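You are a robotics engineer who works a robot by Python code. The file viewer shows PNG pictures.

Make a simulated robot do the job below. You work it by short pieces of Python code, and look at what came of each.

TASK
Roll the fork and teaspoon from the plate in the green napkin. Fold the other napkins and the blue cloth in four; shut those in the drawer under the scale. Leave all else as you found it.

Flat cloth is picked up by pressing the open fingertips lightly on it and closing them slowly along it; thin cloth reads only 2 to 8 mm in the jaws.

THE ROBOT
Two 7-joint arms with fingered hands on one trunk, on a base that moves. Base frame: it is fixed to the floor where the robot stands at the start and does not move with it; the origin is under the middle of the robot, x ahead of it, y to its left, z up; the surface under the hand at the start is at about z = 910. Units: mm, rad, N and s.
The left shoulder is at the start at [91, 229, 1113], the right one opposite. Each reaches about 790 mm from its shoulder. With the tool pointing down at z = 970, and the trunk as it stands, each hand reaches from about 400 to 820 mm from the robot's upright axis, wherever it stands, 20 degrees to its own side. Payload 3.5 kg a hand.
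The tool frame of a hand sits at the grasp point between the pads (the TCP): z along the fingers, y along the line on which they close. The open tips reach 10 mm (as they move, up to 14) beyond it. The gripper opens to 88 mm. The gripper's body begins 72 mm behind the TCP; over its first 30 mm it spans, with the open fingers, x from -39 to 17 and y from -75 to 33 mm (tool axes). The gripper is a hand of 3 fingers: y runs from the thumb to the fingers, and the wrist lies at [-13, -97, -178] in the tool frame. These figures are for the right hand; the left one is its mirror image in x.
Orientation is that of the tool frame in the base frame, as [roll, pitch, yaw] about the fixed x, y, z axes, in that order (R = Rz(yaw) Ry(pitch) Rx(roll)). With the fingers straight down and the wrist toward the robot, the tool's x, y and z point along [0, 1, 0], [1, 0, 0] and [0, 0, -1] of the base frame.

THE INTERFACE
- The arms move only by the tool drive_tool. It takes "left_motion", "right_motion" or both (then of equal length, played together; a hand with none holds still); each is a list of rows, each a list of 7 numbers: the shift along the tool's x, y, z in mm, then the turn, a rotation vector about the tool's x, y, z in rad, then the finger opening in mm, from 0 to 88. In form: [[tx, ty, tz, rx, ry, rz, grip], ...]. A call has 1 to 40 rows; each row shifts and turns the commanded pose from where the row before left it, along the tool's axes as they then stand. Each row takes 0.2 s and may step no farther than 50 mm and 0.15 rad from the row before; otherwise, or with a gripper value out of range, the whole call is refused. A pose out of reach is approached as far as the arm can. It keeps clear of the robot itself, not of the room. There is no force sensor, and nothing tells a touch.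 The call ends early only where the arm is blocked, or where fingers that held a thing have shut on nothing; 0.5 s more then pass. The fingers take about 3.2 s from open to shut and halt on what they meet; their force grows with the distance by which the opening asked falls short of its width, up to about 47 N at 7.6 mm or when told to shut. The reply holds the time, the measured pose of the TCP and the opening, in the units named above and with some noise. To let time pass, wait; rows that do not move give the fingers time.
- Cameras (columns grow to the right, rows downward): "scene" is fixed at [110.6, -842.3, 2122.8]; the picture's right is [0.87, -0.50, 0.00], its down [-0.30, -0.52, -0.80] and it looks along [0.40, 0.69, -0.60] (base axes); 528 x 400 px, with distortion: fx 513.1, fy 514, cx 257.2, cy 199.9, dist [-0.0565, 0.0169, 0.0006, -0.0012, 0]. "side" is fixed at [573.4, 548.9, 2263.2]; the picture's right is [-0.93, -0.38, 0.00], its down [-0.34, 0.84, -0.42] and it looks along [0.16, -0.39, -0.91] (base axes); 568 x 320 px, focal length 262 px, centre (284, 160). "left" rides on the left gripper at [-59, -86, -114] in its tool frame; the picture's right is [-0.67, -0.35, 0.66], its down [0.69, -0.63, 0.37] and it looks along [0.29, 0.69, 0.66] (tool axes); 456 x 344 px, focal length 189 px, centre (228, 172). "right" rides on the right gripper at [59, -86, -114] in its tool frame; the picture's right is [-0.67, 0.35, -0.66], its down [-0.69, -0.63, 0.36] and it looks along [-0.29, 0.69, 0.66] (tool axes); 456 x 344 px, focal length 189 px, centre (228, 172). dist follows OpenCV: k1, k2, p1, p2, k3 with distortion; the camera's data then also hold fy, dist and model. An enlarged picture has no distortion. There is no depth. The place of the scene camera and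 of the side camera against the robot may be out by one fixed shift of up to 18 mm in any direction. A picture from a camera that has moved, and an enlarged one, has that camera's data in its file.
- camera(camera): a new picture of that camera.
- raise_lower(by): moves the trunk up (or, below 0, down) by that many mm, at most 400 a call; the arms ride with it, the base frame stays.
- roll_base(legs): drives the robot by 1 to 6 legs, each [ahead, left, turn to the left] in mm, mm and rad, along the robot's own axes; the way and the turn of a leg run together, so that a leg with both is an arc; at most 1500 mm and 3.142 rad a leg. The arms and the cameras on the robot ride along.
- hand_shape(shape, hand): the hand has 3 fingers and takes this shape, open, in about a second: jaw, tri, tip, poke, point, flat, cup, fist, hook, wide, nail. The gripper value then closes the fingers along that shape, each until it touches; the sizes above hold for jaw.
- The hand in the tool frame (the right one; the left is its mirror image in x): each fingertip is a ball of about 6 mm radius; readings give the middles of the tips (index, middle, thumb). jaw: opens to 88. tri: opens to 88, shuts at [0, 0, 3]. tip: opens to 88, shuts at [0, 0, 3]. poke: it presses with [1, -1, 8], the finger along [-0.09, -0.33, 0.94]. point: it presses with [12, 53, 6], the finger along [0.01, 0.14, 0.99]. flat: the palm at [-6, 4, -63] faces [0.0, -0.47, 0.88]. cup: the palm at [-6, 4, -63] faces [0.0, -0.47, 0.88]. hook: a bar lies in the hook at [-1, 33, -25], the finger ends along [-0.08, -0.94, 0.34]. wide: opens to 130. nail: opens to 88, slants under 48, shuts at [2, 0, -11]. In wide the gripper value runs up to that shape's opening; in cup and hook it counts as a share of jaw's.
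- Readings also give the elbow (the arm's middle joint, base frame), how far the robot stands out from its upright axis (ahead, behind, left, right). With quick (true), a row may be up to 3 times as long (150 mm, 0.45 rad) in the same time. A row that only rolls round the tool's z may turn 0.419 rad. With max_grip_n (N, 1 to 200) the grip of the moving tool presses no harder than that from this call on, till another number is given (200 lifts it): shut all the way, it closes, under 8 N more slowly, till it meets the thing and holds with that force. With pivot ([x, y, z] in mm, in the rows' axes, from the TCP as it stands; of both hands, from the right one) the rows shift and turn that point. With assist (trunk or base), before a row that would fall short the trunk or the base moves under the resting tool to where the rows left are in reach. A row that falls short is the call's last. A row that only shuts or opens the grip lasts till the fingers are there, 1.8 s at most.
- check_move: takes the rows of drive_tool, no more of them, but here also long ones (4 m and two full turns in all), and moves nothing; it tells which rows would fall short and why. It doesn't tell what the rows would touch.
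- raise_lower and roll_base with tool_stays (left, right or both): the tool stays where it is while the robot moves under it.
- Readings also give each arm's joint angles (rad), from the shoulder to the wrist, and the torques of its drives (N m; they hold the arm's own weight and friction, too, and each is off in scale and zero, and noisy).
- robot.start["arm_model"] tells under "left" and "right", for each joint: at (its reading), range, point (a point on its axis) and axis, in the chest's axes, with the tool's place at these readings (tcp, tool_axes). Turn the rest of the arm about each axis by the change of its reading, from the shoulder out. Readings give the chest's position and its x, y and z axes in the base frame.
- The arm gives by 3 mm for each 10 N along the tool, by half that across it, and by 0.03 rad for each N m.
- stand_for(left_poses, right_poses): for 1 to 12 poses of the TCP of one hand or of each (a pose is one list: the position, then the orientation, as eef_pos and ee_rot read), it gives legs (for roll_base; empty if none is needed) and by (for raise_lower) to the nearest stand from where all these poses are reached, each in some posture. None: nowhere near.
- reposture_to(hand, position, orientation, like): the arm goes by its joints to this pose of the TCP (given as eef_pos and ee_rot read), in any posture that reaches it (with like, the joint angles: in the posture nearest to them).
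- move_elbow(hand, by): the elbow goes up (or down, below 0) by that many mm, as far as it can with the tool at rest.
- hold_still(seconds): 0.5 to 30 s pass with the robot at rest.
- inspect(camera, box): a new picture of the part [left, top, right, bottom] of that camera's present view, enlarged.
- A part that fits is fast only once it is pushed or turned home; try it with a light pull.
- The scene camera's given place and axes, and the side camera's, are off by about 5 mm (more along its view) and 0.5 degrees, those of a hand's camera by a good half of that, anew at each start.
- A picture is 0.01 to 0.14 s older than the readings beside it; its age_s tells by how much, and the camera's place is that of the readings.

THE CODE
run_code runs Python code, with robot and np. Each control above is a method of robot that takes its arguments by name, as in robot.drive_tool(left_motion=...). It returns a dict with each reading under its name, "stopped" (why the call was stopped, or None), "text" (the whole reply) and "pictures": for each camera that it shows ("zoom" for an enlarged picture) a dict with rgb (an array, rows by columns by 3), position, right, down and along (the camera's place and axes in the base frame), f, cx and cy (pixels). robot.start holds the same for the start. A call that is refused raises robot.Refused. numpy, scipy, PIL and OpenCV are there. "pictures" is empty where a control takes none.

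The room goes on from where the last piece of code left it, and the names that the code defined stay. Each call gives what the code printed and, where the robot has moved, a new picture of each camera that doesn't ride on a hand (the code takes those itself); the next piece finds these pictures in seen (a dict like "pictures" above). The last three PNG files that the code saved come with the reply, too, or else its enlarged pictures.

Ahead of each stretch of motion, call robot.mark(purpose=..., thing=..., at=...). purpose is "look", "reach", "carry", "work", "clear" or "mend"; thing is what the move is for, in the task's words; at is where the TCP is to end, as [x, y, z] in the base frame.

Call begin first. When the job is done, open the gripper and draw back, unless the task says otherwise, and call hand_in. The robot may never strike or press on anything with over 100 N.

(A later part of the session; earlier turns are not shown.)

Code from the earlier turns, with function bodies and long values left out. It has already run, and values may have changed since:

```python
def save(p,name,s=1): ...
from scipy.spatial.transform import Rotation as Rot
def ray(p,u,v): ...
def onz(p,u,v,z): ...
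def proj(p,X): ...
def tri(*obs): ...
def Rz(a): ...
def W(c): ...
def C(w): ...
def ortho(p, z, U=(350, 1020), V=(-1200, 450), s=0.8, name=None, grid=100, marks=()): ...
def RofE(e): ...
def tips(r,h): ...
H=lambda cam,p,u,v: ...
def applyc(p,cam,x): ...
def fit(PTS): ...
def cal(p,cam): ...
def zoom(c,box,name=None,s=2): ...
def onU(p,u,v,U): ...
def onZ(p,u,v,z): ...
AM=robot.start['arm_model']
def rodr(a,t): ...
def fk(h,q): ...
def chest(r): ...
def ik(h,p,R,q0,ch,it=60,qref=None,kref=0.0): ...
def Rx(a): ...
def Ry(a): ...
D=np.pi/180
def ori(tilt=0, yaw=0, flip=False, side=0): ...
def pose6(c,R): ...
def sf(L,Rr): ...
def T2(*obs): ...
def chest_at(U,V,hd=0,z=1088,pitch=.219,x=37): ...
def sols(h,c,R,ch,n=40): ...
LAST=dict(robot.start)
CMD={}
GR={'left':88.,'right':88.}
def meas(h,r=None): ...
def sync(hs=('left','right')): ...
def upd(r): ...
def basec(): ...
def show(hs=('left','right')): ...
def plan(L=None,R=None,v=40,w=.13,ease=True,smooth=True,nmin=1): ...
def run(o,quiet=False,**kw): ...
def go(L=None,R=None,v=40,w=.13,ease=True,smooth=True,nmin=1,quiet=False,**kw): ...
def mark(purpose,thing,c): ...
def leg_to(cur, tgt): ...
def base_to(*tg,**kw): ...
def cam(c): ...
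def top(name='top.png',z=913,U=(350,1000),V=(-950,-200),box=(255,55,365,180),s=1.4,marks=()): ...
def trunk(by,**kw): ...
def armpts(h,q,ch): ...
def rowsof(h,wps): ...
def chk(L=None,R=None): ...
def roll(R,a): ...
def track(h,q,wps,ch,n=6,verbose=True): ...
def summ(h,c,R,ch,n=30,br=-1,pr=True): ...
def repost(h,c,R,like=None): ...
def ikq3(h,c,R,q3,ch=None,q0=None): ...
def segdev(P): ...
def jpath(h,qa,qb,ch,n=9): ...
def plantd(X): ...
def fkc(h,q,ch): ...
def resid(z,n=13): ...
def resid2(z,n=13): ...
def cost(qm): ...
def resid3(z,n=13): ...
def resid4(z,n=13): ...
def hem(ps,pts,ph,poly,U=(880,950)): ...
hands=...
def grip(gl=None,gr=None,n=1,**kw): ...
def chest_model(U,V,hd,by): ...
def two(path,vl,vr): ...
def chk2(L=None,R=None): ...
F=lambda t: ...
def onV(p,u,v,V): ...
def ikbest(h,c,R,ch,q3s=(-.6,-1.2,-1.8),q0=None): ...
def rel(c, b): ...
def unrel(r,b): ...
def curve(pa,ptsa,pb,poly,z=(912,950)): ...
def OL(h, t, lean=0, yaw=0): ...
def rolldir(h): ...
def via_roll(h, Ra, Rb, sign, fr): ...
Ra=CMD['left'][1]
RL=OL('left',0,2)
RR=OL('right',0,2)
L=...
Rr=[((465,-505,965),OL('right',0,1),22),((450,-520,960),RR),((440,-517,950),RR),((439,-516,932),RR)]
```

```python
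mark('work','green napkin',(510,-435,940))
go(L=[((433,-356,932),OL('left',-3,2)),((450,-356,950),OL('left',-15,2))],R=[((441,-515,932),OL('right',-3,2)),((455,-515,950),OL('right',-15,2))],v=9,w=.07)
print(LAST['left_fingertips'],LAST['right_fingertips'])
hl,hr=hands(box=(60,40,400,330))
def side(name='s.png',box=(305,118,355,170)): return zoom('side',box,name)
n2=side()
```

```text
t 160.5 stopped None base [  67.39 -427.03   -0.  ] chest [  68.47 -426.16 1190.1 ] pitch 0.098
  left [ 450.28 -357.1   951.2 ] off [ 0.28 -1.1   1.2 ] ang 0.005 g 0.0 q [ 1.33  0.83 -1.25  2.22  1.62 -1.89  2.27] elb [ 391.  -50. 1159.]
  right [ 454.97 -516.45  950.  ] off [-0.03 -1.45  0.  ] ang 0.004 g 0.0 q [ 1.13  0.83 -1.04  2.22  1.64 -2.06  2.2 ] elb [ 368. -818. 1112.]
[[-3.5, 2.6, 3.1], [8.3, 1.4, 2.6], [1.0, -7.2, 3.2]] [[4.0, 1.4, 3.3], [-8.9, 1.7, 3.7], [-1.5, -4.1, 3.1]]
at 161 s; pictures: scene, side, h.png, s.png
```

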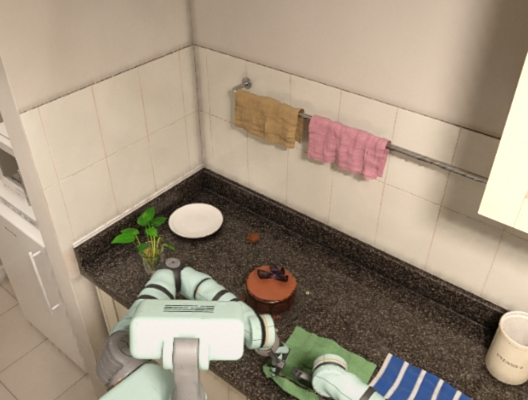

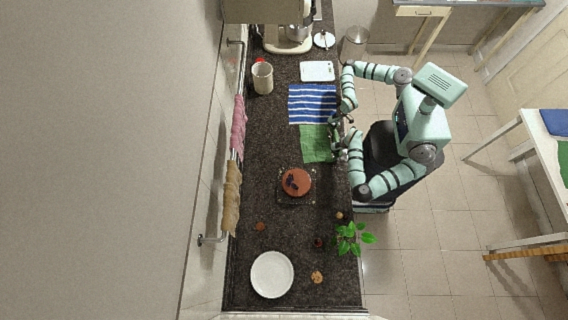

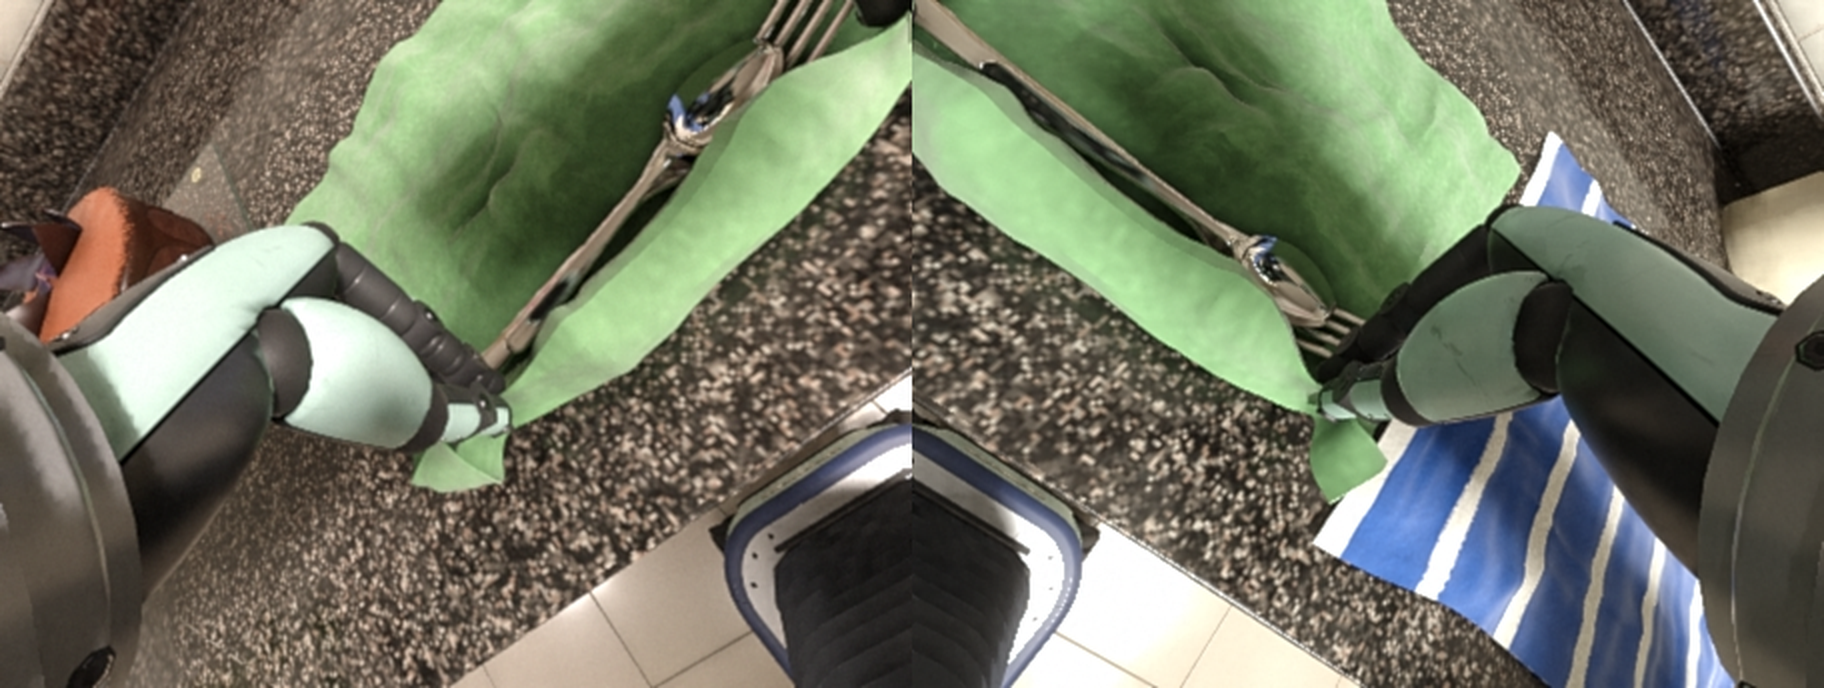

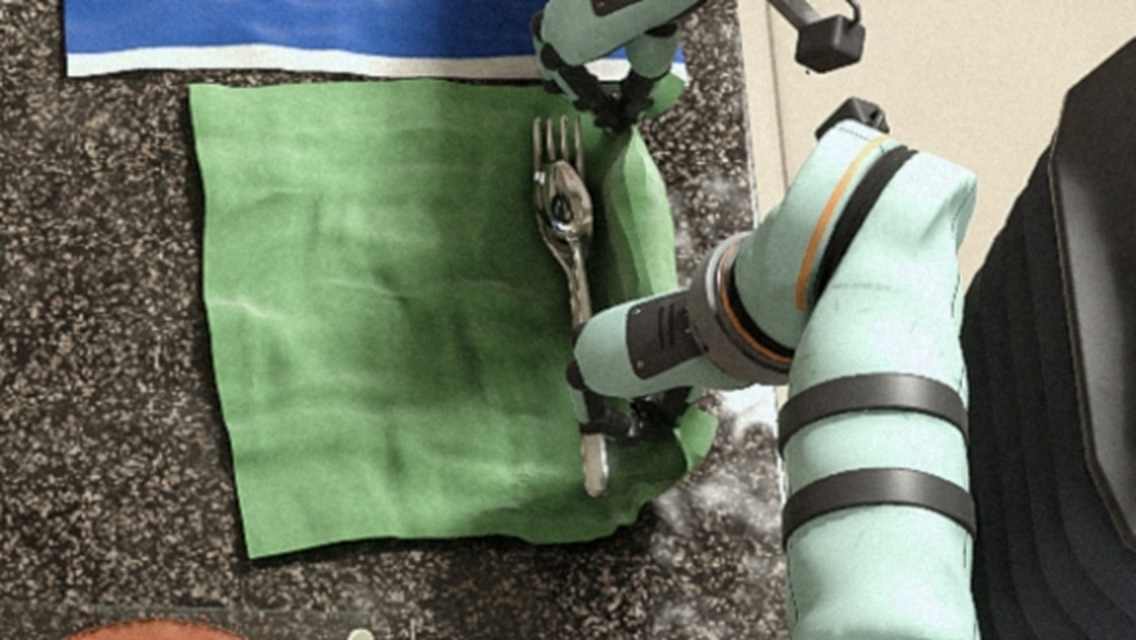

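```python
def both(path,vl,vr,lean=2,dl=0):
    return dict(L=[((p[0]+dl,vl,p[1]),OL('left',p[2],lean))+tuple(p[3:]) for p in path],R=[((p[0],vr,p[1]),OL('right',p[2],lean))+tuple(p[3:]) for p in path])
d=both([(480,952,-33),(505,945,-50)],-356,-515)
if chk2(**d):
    go(**d,v=9,w=.09)
    hl,hr=hands(box=(60,40,400,330)); n2=side(); k3=zoom('scene',[240,310,380,400],'k3.png')
```

```text
t 162.6 stopped None base [  67.39 -427.03   -0.  ] chest [  69.55 -426.15 1189.9 ] pitch 0.099
  left [ 505.   -356.65  945.4 ] off [ 0.   -0.65  0.4 ] ang 0.003 g 0.0 q [ 1.39  0.66 -1.23  1.47  2.27 -1.95  1.73] elb [ 412. -101. 1157.]
  right [ 504.98 -516.55  945.  ] off [-0.02 -1.55  0.  ] ang 0.003 g 0.0 q [ 1.27  0.66 -1.05  1.49  2.26 -2.13  1.8 ] elb [ 400. -764. 1127.]
at 163 s; pictures: scene, side, h.png, s.png, k3.png
```

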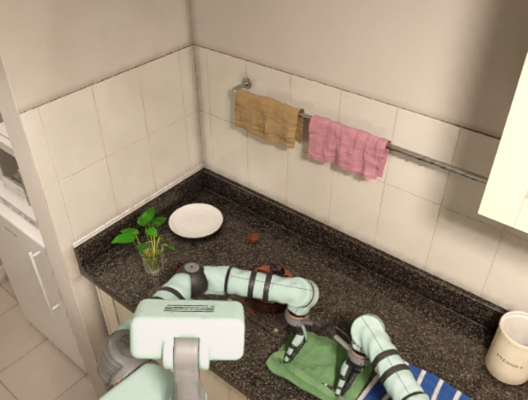

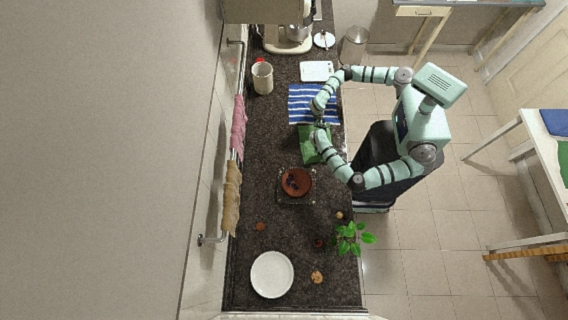

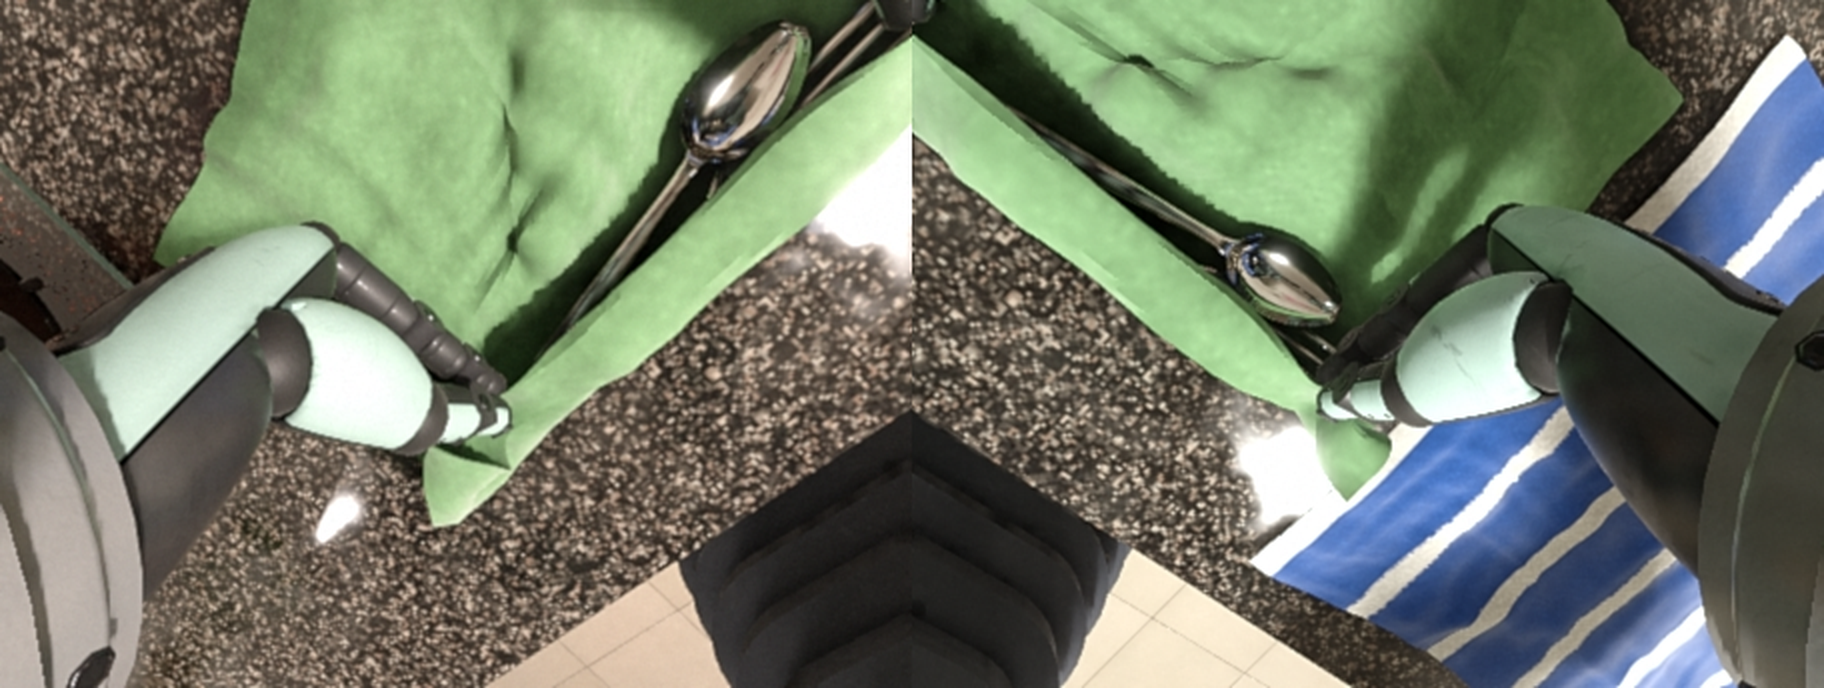

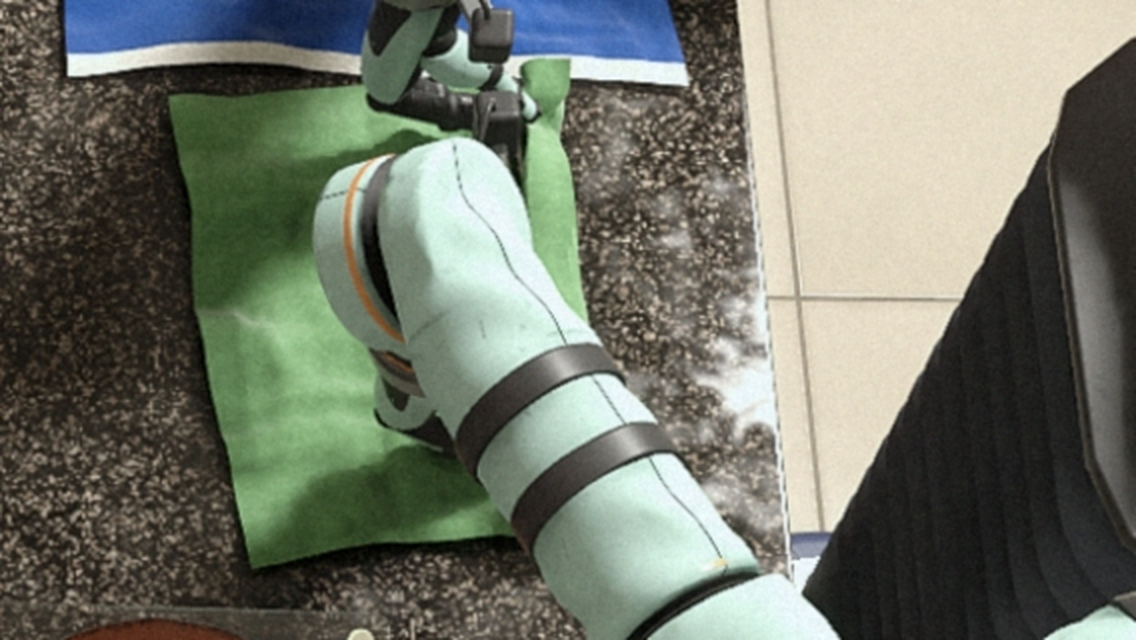

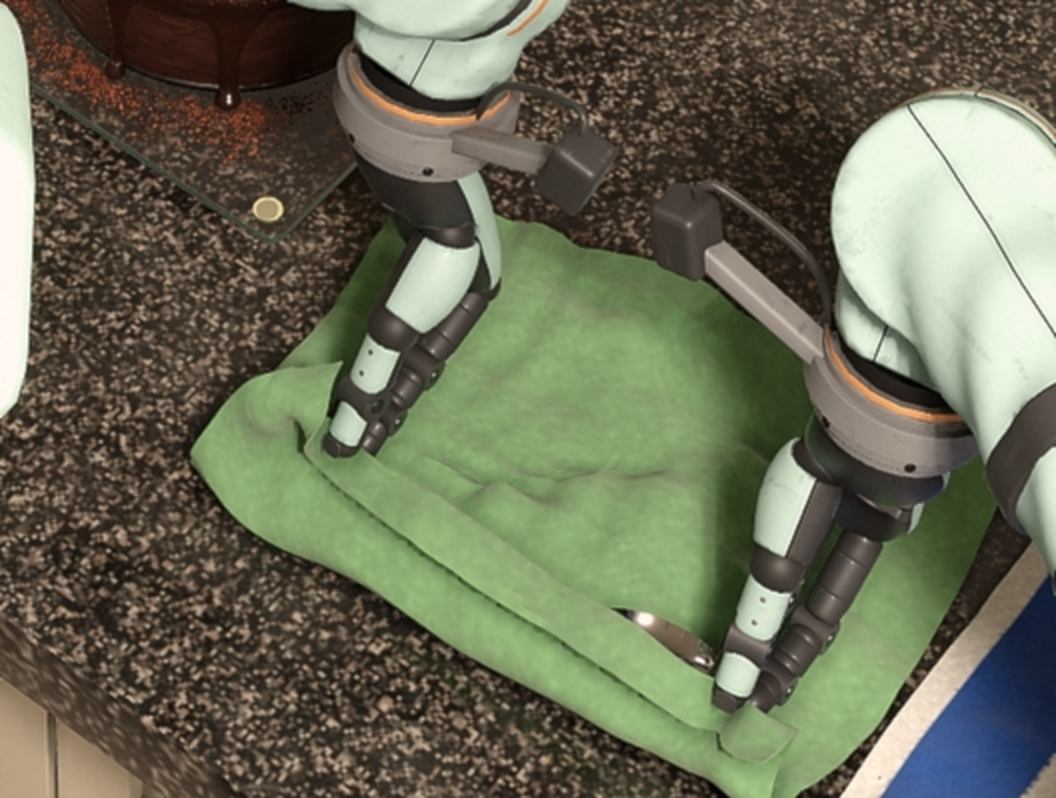

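```python
print('spoon tip',T2((hl,803,25),(hr,1338-912,314)),'neck',T2((hl,692,160),(hr,1226-912,248)))
print('fold',[onZ(k3,u/2,v/2,922).round() for u,v in[(192,450),(300,545),(500,665),(700,765)]])
print('far edge',[onZ(n2,u/2,v/2,913).round() for u,v in[(169,97),(200,320),(252,568)]])
q1=zoom('left',[230,20,400,200],'q1.png'); q2=zoom('right',[150,120,280,240],'q2.png')
```

```text
spoon tip (array([ 518.27, -502.52,  922.35]), [0.2, 0.2]) neck (array([ 509.04, -457.71,  918.74]), [1.1, 1.1])
fold [array([ 474., -305.,  922.]), array([ 467., -360.,  922.]), array([ 473., -443.,  922.]), array([ 484., -517.,  922.])]
far edge [array([ 668., -543.,  913.]), array([ 654., -419.,  913.]), array([ 632., -292.,  913.])]
at 163 s; pictures: q1.png, q2.png
```

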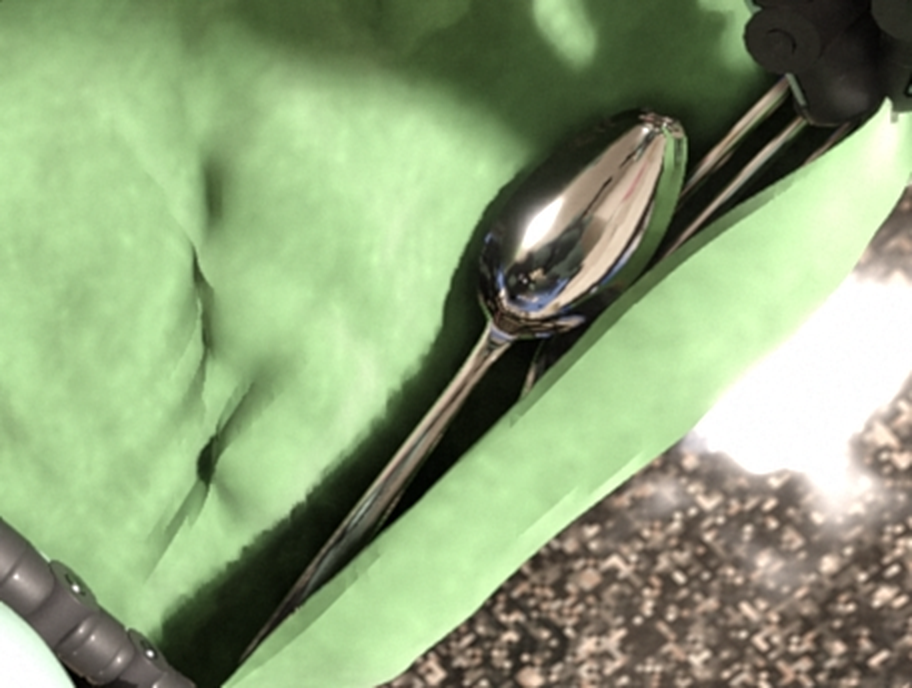

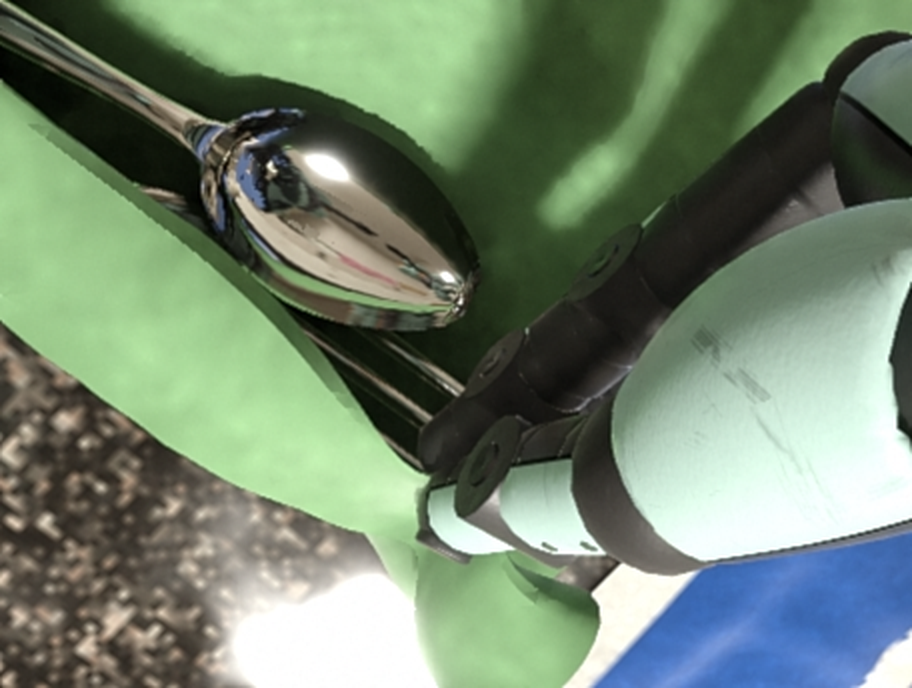

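```python
d=both([(520,966,-50),(545,955,-53),(556,940,-55)],-356,-514,dl=-14)
if chk2(**d):
    go(**d,v=8,w=.09)
    hl,hr=hands(box=(60,40,400,330)); n2=side(); k3=zoom('scene',[240,310,380,400],'k3.png')
```

```text
t 165.1 stopped None base [  67.39 -427.03   -0.  ] chest [  69.77 -426.13 1189.9 ] pitch 0.100
  left [ 541.92 -356.53  940.4 ] off [-0.08 -0.53  0.4 ] ang 0.006 g 0.0 q [ 1.43  0.54 -1.25  1.13  2.38 -2.04  1.58] elb [ 421. -140. 1155.]
  right [ 556.11 -515.69  939.7 ] off [ 0.11 -1.69 -0.3 ] ang 0.004 g 0.0 q [ 1.35  0.5  -1.07  1.05  2.31 -2.21  1.6 ] elb [ 416. -712. 1133.]
at 168 s; pictures: scene, side, h.png, s.png, k3.png
```

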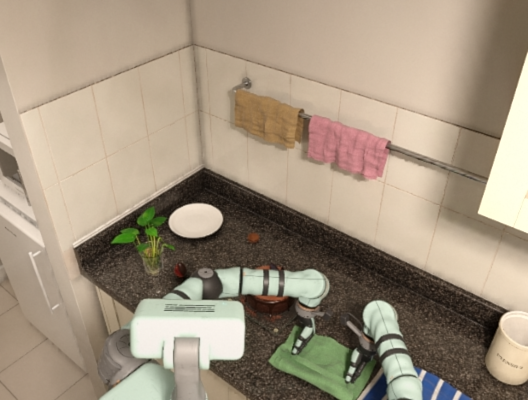

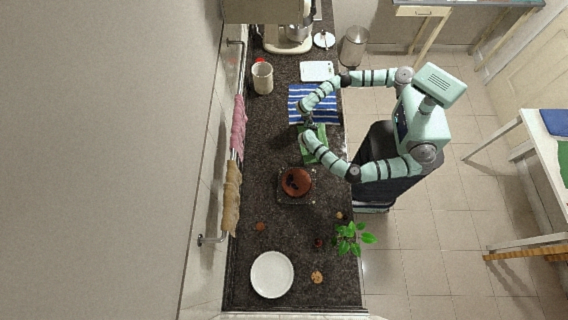

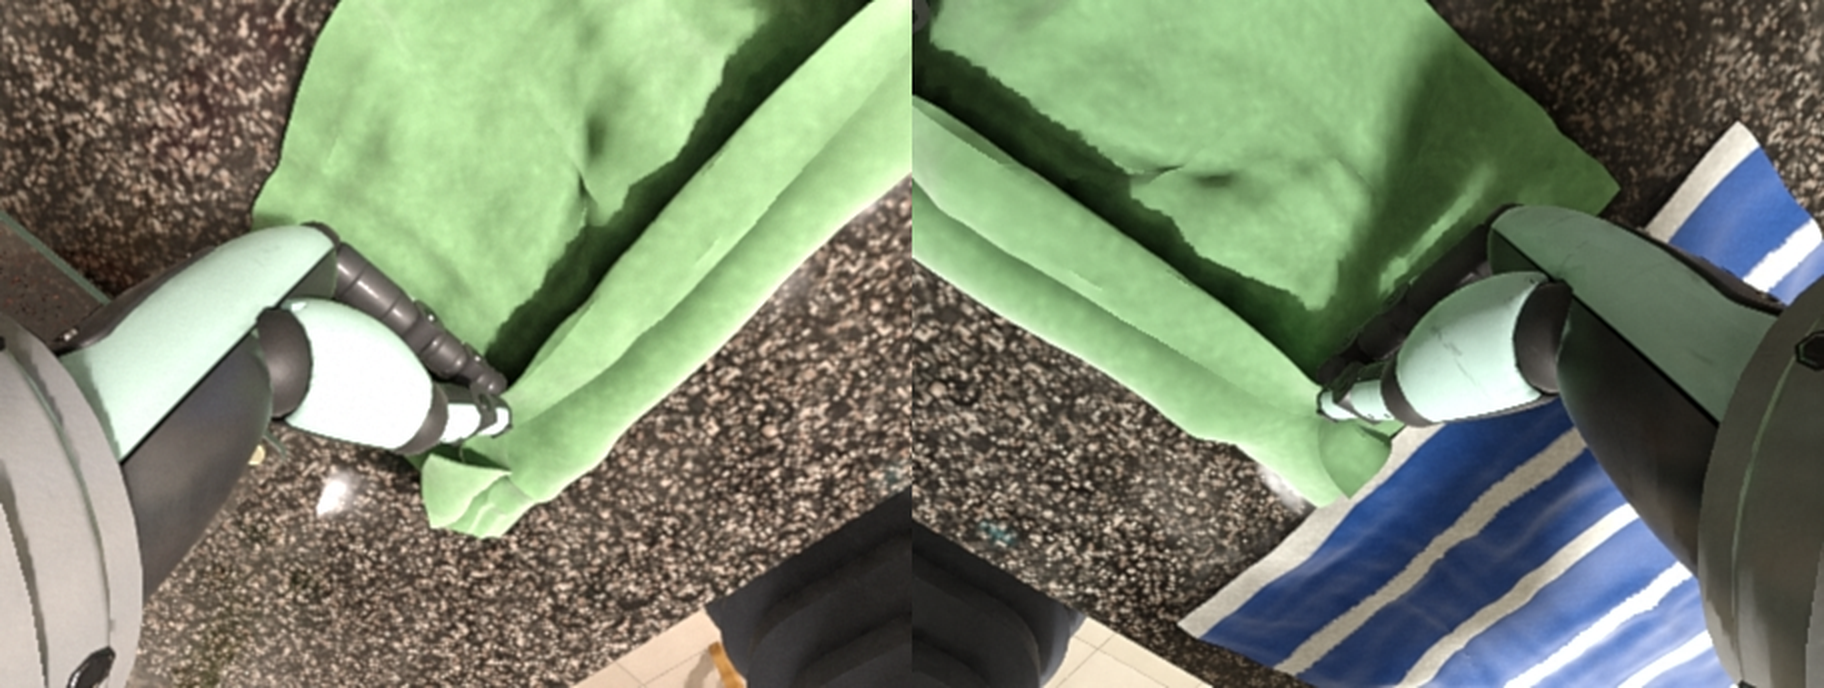

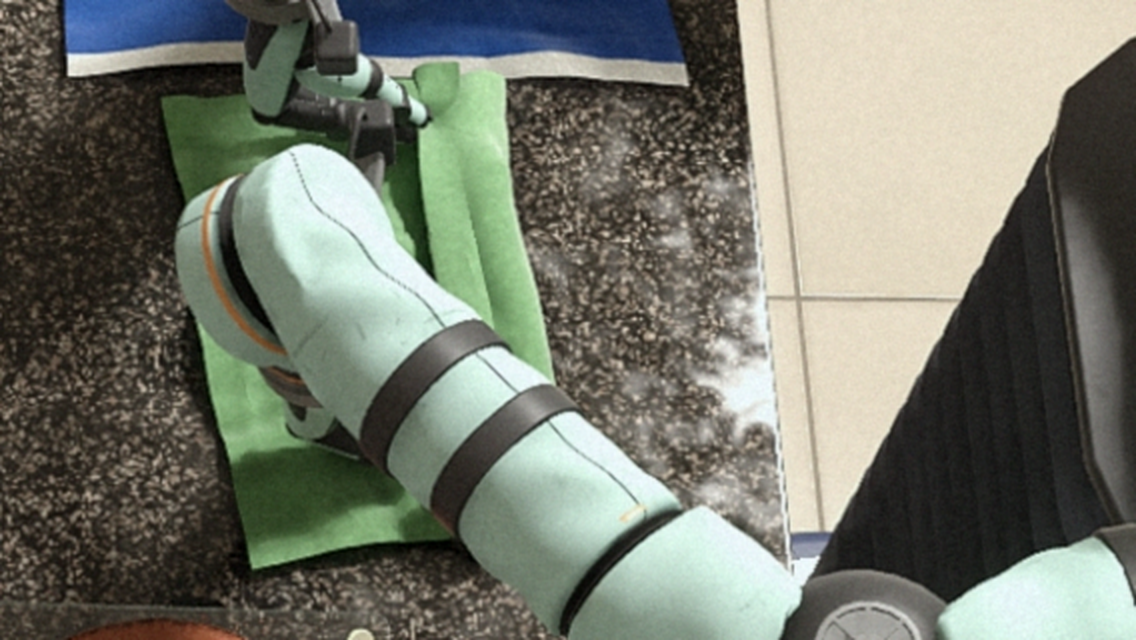

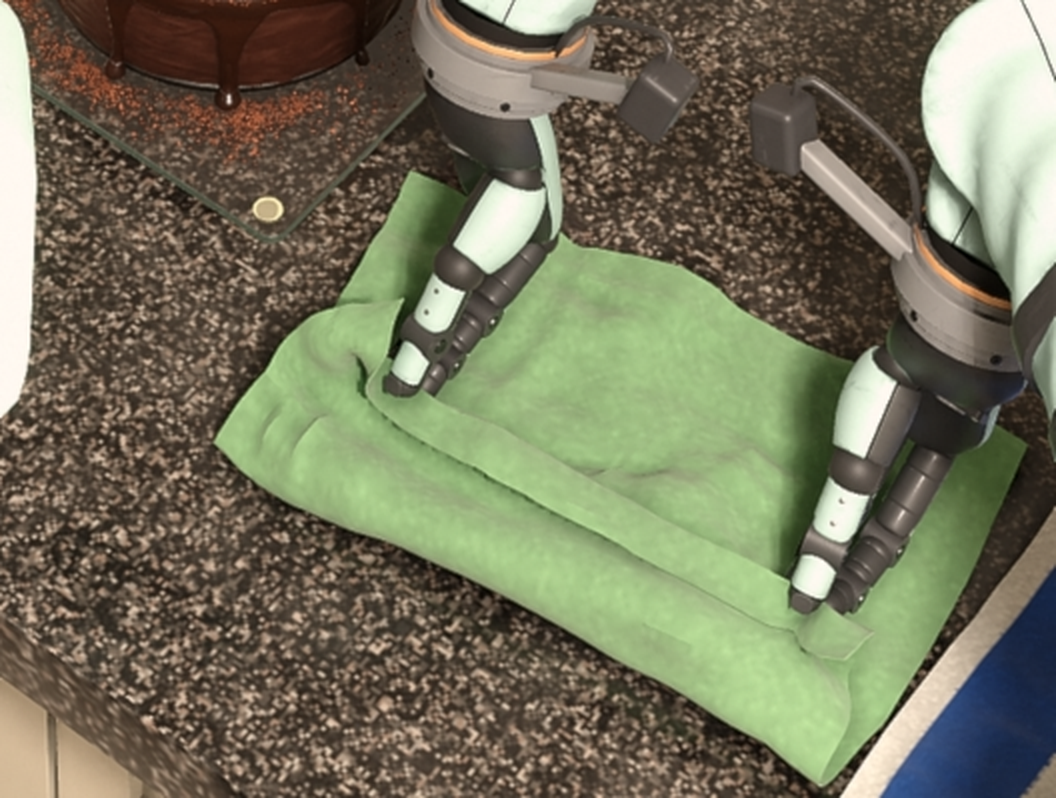

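```python
mark('clear','green napkin',(580,-435,958))
grip(16,16)
hl,hr=hands(name='h0.png',box=(130,110,330,300))
d=both([(578,955,-52,22)],-356,-514,dl=-14)
go(**d,v=8,w=.09)
hl,hr=hands(box=(60,40,400,330)); k3=zoom('scene',[240,310,380,400],'k3.png')
```

```text
t 169.1 stopped None base [  67.39 -427.03   -0.  ] chest [  69.77 -426.13 1189.9 ] pitch 0.100
  left [ 542.18 -356.41  940.  ] off [ 0.18 -0.41  0.  ] ang 0.006 g 17.4 q [ 1.43  0.54 -1.25  1.13  2.38 -2.04  1.58] elb [ 421. -140. 1154.]
  right [ 556.11 -515.69  939.7 ] off [ 0.11 -1.69 -0.3 ] ang 0.004 g 18.3 q [ 1.35  0.5  -1.07  1.05  2.31 -2.21  1.6 ] elb [ 416. -712. 1133.]
t 170.9 stopped None base [  67.39 -427.03   -0.  ] chest [  69.9  -426.07 1189.9 ] pitch 0.100
  left [ 564.3  -356.58  955.3 ] off [ 0.3  -0.58  0.3 ] ang 0.006 g 22.0 q [ 1.47  0.52 -1.23  1.04  2.36 -2.06  1.54] elb [ 425. -150. 1165.]
  right [ 578.13 -515.28  954.4 ] off [ 0.13 -1.28 -0.6 ] ang 0.004 g 22.9 q [ 1.4   0.48 -1.05  0.97  2.28 -2.21  1.54] elb [ 420. -701. 1145.]
at 171 s; pictures: scene, side, h0.png, h.png, k3.png
```

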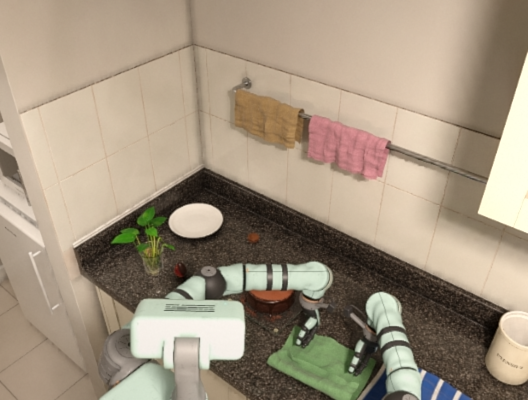

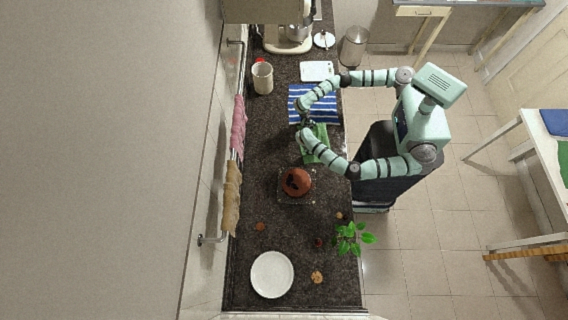

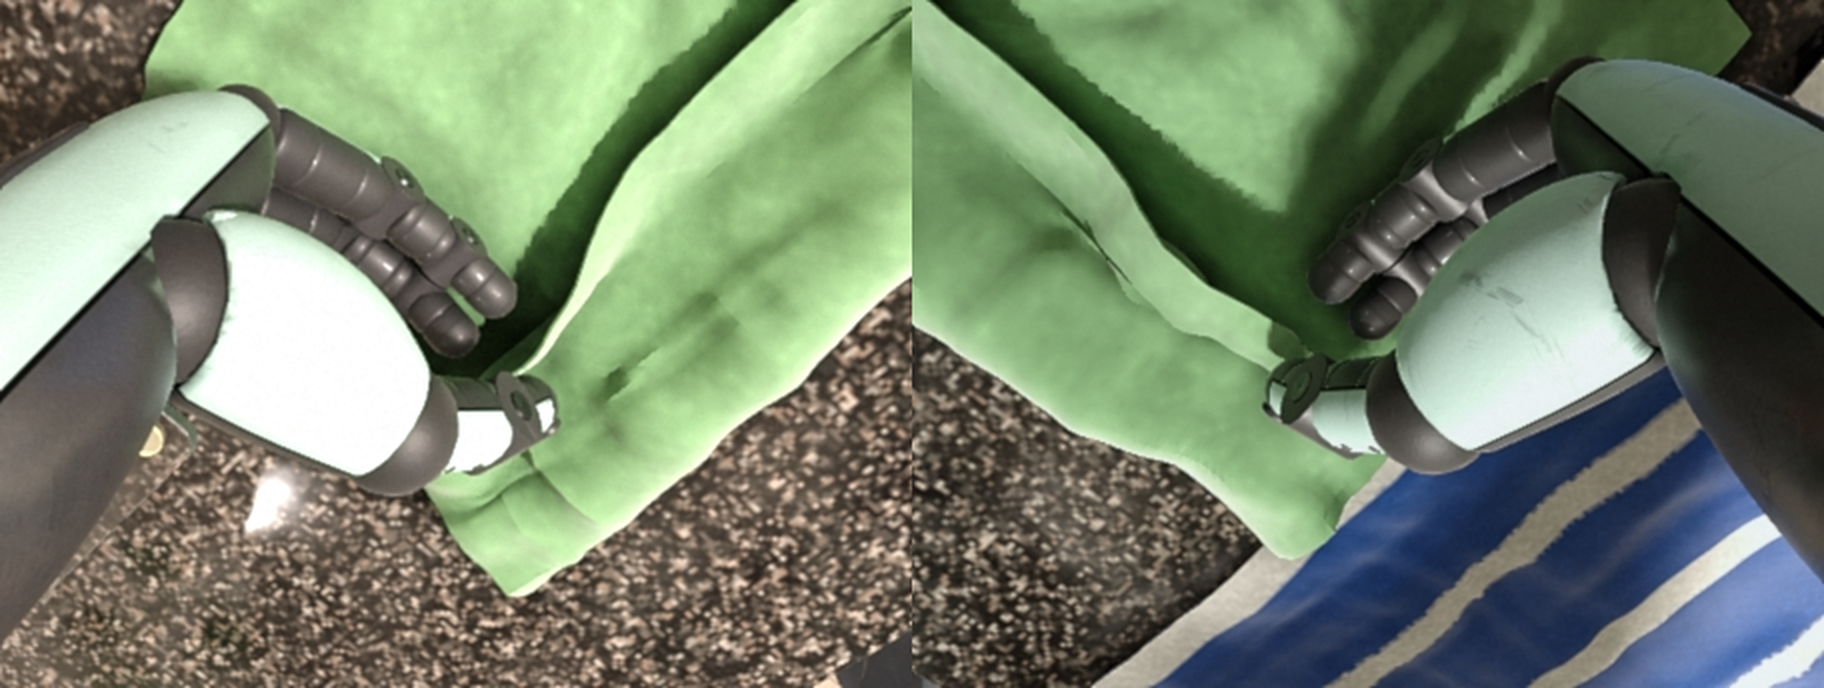

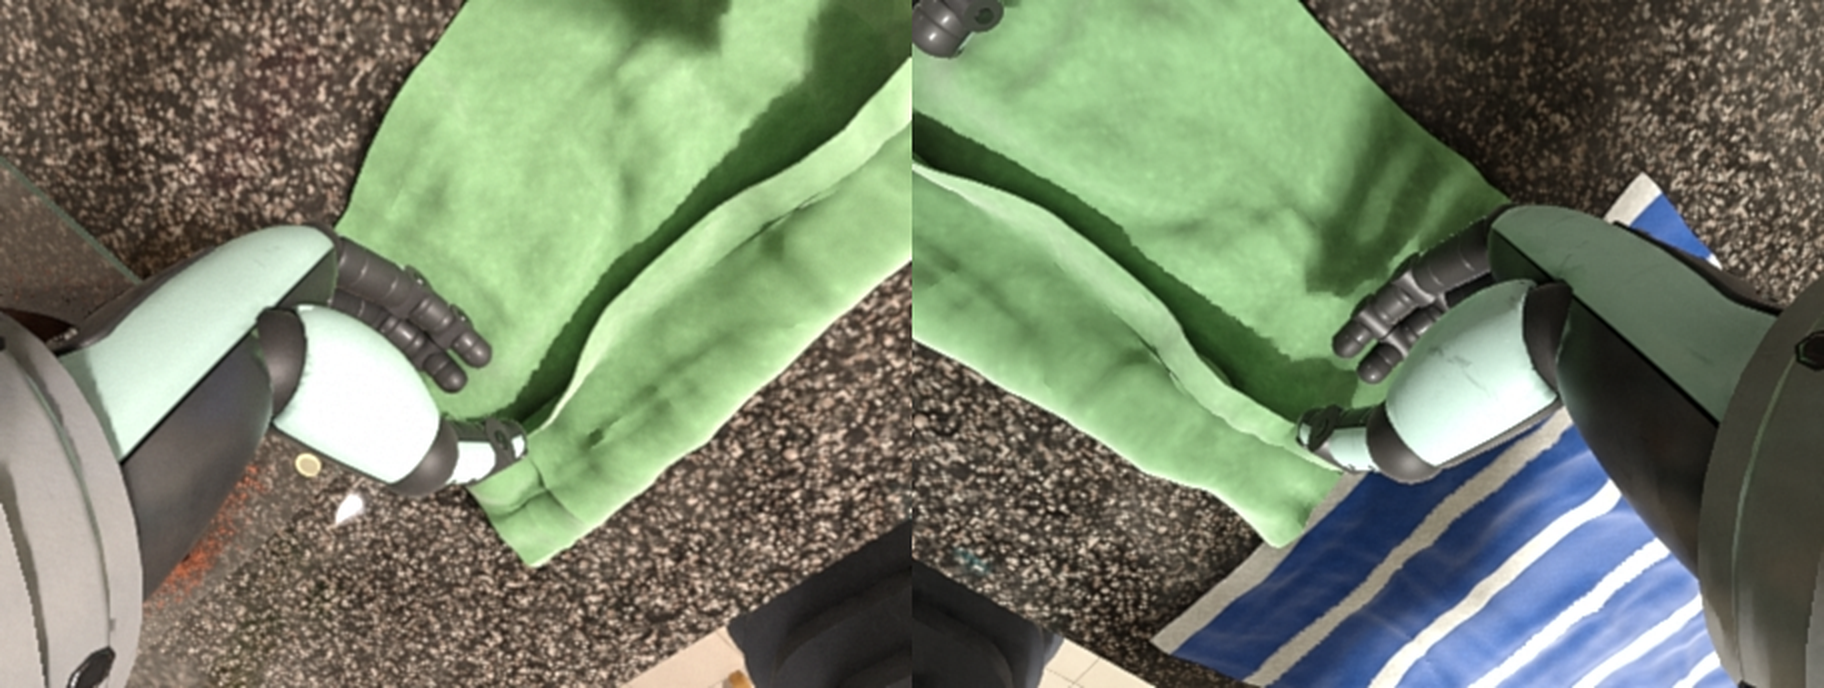

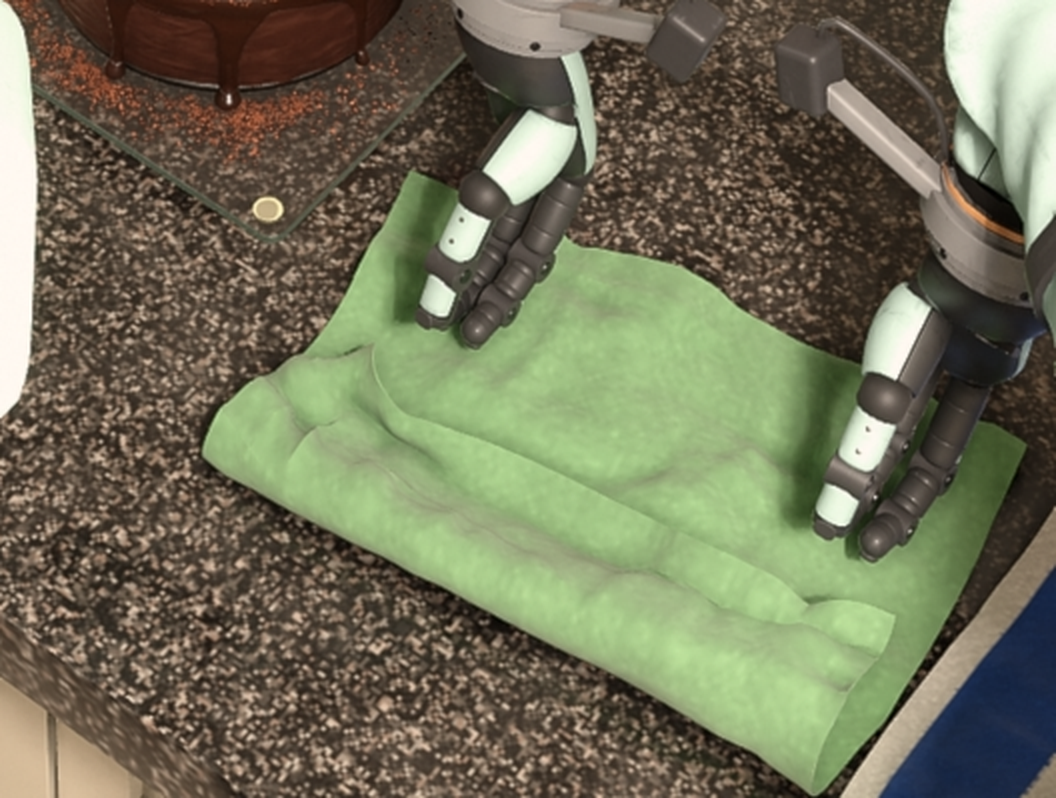

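```python
q1=zoom('left',[230,40,456,280],'q1.png'); q2=zoom('right',[0,60,240,290],'q2.png')
k4=zoom('scene',[300,345,375,400],'k4.png')
print('fold',[onZ(k3,u/2,v/2,918).round() for u,v in[(205,455),(330,530),(500,620),(680,720),(815,795)]])
print('hem base',[onZ(k3,u/2,v/2,928).round() for u,v in[(400,440),(500,510),(640,572),(780,620),(870,655)]])
print('hem top',[onZ(k3,u/2,v/2,940).round() for u,v in[(410,412),(530,458),(660,522),(800,595),(893,616)]])
```

```text
fold [array([ 478., -308.,  918.]), array([ 481., -363.,  918.]), array([ 489., -431.,  918.]), array([ 496., -502.,  918.]), array([ 502., -552.,  918.])]
hem base [array([ 522., -364.,  928.]), array([ 520., -409.,  928.]), array([ 531., -462.,  928.]), array([ 545., -511.,  928.]), array([ 553., -542.,  928.])]
hem top [array([ 527., -364.,  940.]), array([ 538., -410.,  940.]), array([ 545., -460.,  940.]), array([ 551., -514.,  940.]), array([ 564., -544.,  940.])]
at 171 s; pictures: q1.png, q2.png, k4.png
```

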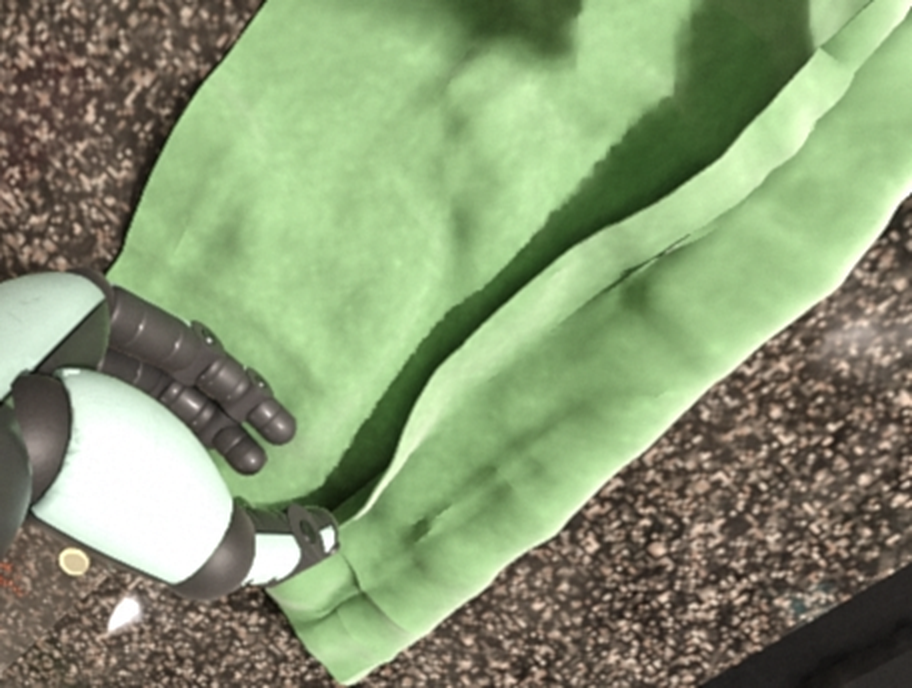

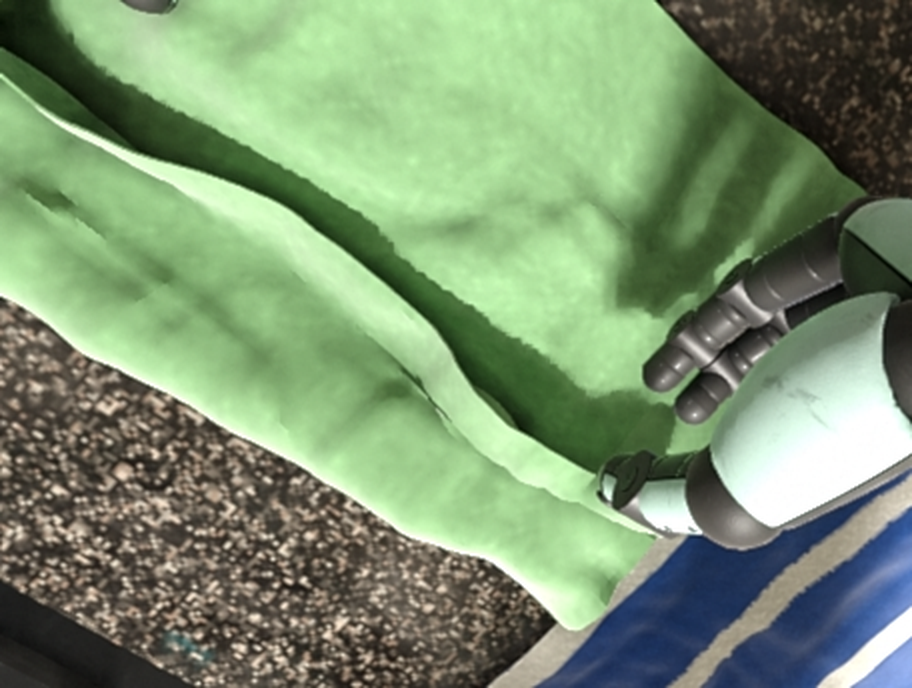

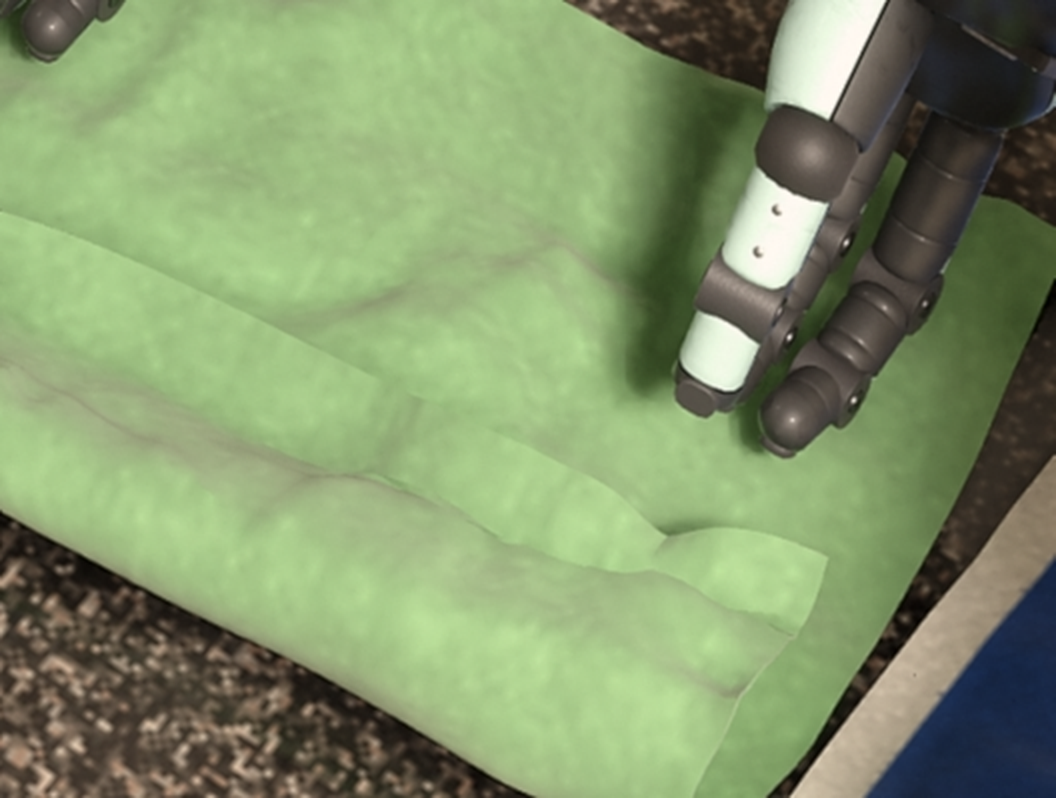

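```python
def TF(h,v,T,Fi,lean=7,yaw=6.5,g=None):
    T=np.array(T,float);Fi=np.array(Fi,float); d=Fi-T; t=np.degrees(np.arctan2(d[1],d[0])); R=OL(h,t,lean,yaw)
    m=(T+Fi)/2; c=np.array([m[0],v,m[1]])-3*C(R[:,2])
    return (c,R,float(np.linalg.norm(d)-12) if g is None else g)
VL,VR=-360,-490
L=[((535,VL,975),OL('left',-25,5,4),55),TF('left',VL,(470,950),(542,965)),TF('left',VL,(469,919.5),(541,934)),TF('left',VL,(477,918.5),(530,921))]
Rr=[((552,-503,975),OL('right',-25,5,4),60),TF('right',VR,(484,950),(562,966)),TF('right',VR,(483,919),(561,935)),TF('right',VR,(492,918),(551,921))]
print([round(w[2]) for w in L],[round(w[2]) for w in Rr])
if chk2(L=L,R=Rr):
    mark('reach','green napkin',(512,-425,922))
    go(L=L[:2],R=Rr[:2],v=25,w=.13,nmin=8)
    go(L=L[2:3],R=Rr[2:3],v=10)
    hl,hr=hands(name='h0.png',box=(100,80,340,300))
    go(L=L[3:],R=Rr[3:],nmin=4,ease=False)
    hl,hr=hands(box=(100,80,340,300)); k3=zoom('scene',[240,310,380,400],'k3.png')
```

```text
[55, 62, 61, 41] [60, 68, 68, 47]
t 173.4 stopped None base [  67.39 -427.03   -0.  ] chest [  68.25 -426.19 1190.4 ] pitch 0.098
  left [ 505.1  -360.01  960.7 ] off [-0.25 -0.31  0.28] ang 0.005 g 60.6 q [ 1.31  0.8  -1.38  2.28  1.11 -2.01  2.57] elb [ 392.  -56. 1146.]
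  right [ 521.72 -492.03  960.6 ] off [-0.73 -1.6  -0.32] ang 0.002 g 65.5 q [ 0.94  0.77 -0.98  2.23  0.93 -1.79  1.91] elb [ 345. -819. 1062.]
t 174.7 stopped None base [  67.39 -427.03   -0.  ] chest [  68.25 -426.19 1190.4 ] pitch 0.098
  left [ 503.75 -359.92  930.1 ] off [-0.63 -0.22  0.43] ang 0.008 g 60.6 q [ 1.25  0.78 -1.42  2.24  1.01 -1.97  2.55] elb [ 387.  -57. 1126.]
  right [ 520.2  -492.09  929.3 ] off [-1.25 -1.66 -0.62] ang 0.002 g 65.5 q [ 0.88  0.75 -1.02  2.2   0.81 -1.71  1.88] elb [ 334. -819. 1046.]
t 176.7 stopped None base [  67.39 -427.03   -0.  ] chest [  68.38 -426.13 1190.4 ] pitch 0.098
  left [ 502.86 -360.54  923.5 ] off [-0.46 -0.89  0.78] ang 0.006 g 24.6 q [ 1.26  0.8  -1.37  2.19  1.13 -1.84  2.45] elb [ 388.  -53. 1133.]
  right [ 520.99 -491.43  922.  ] off [-0.4  -1.05 -0.47] ang 0.002 g 46.1 q [ 0.93  0.74 -1.    2.12  1.01 -1.74  1.85] elb [ 345. -812. 1055.]
at 177 s; pictures: scene, side, h0.png, h.png, k3.png
```

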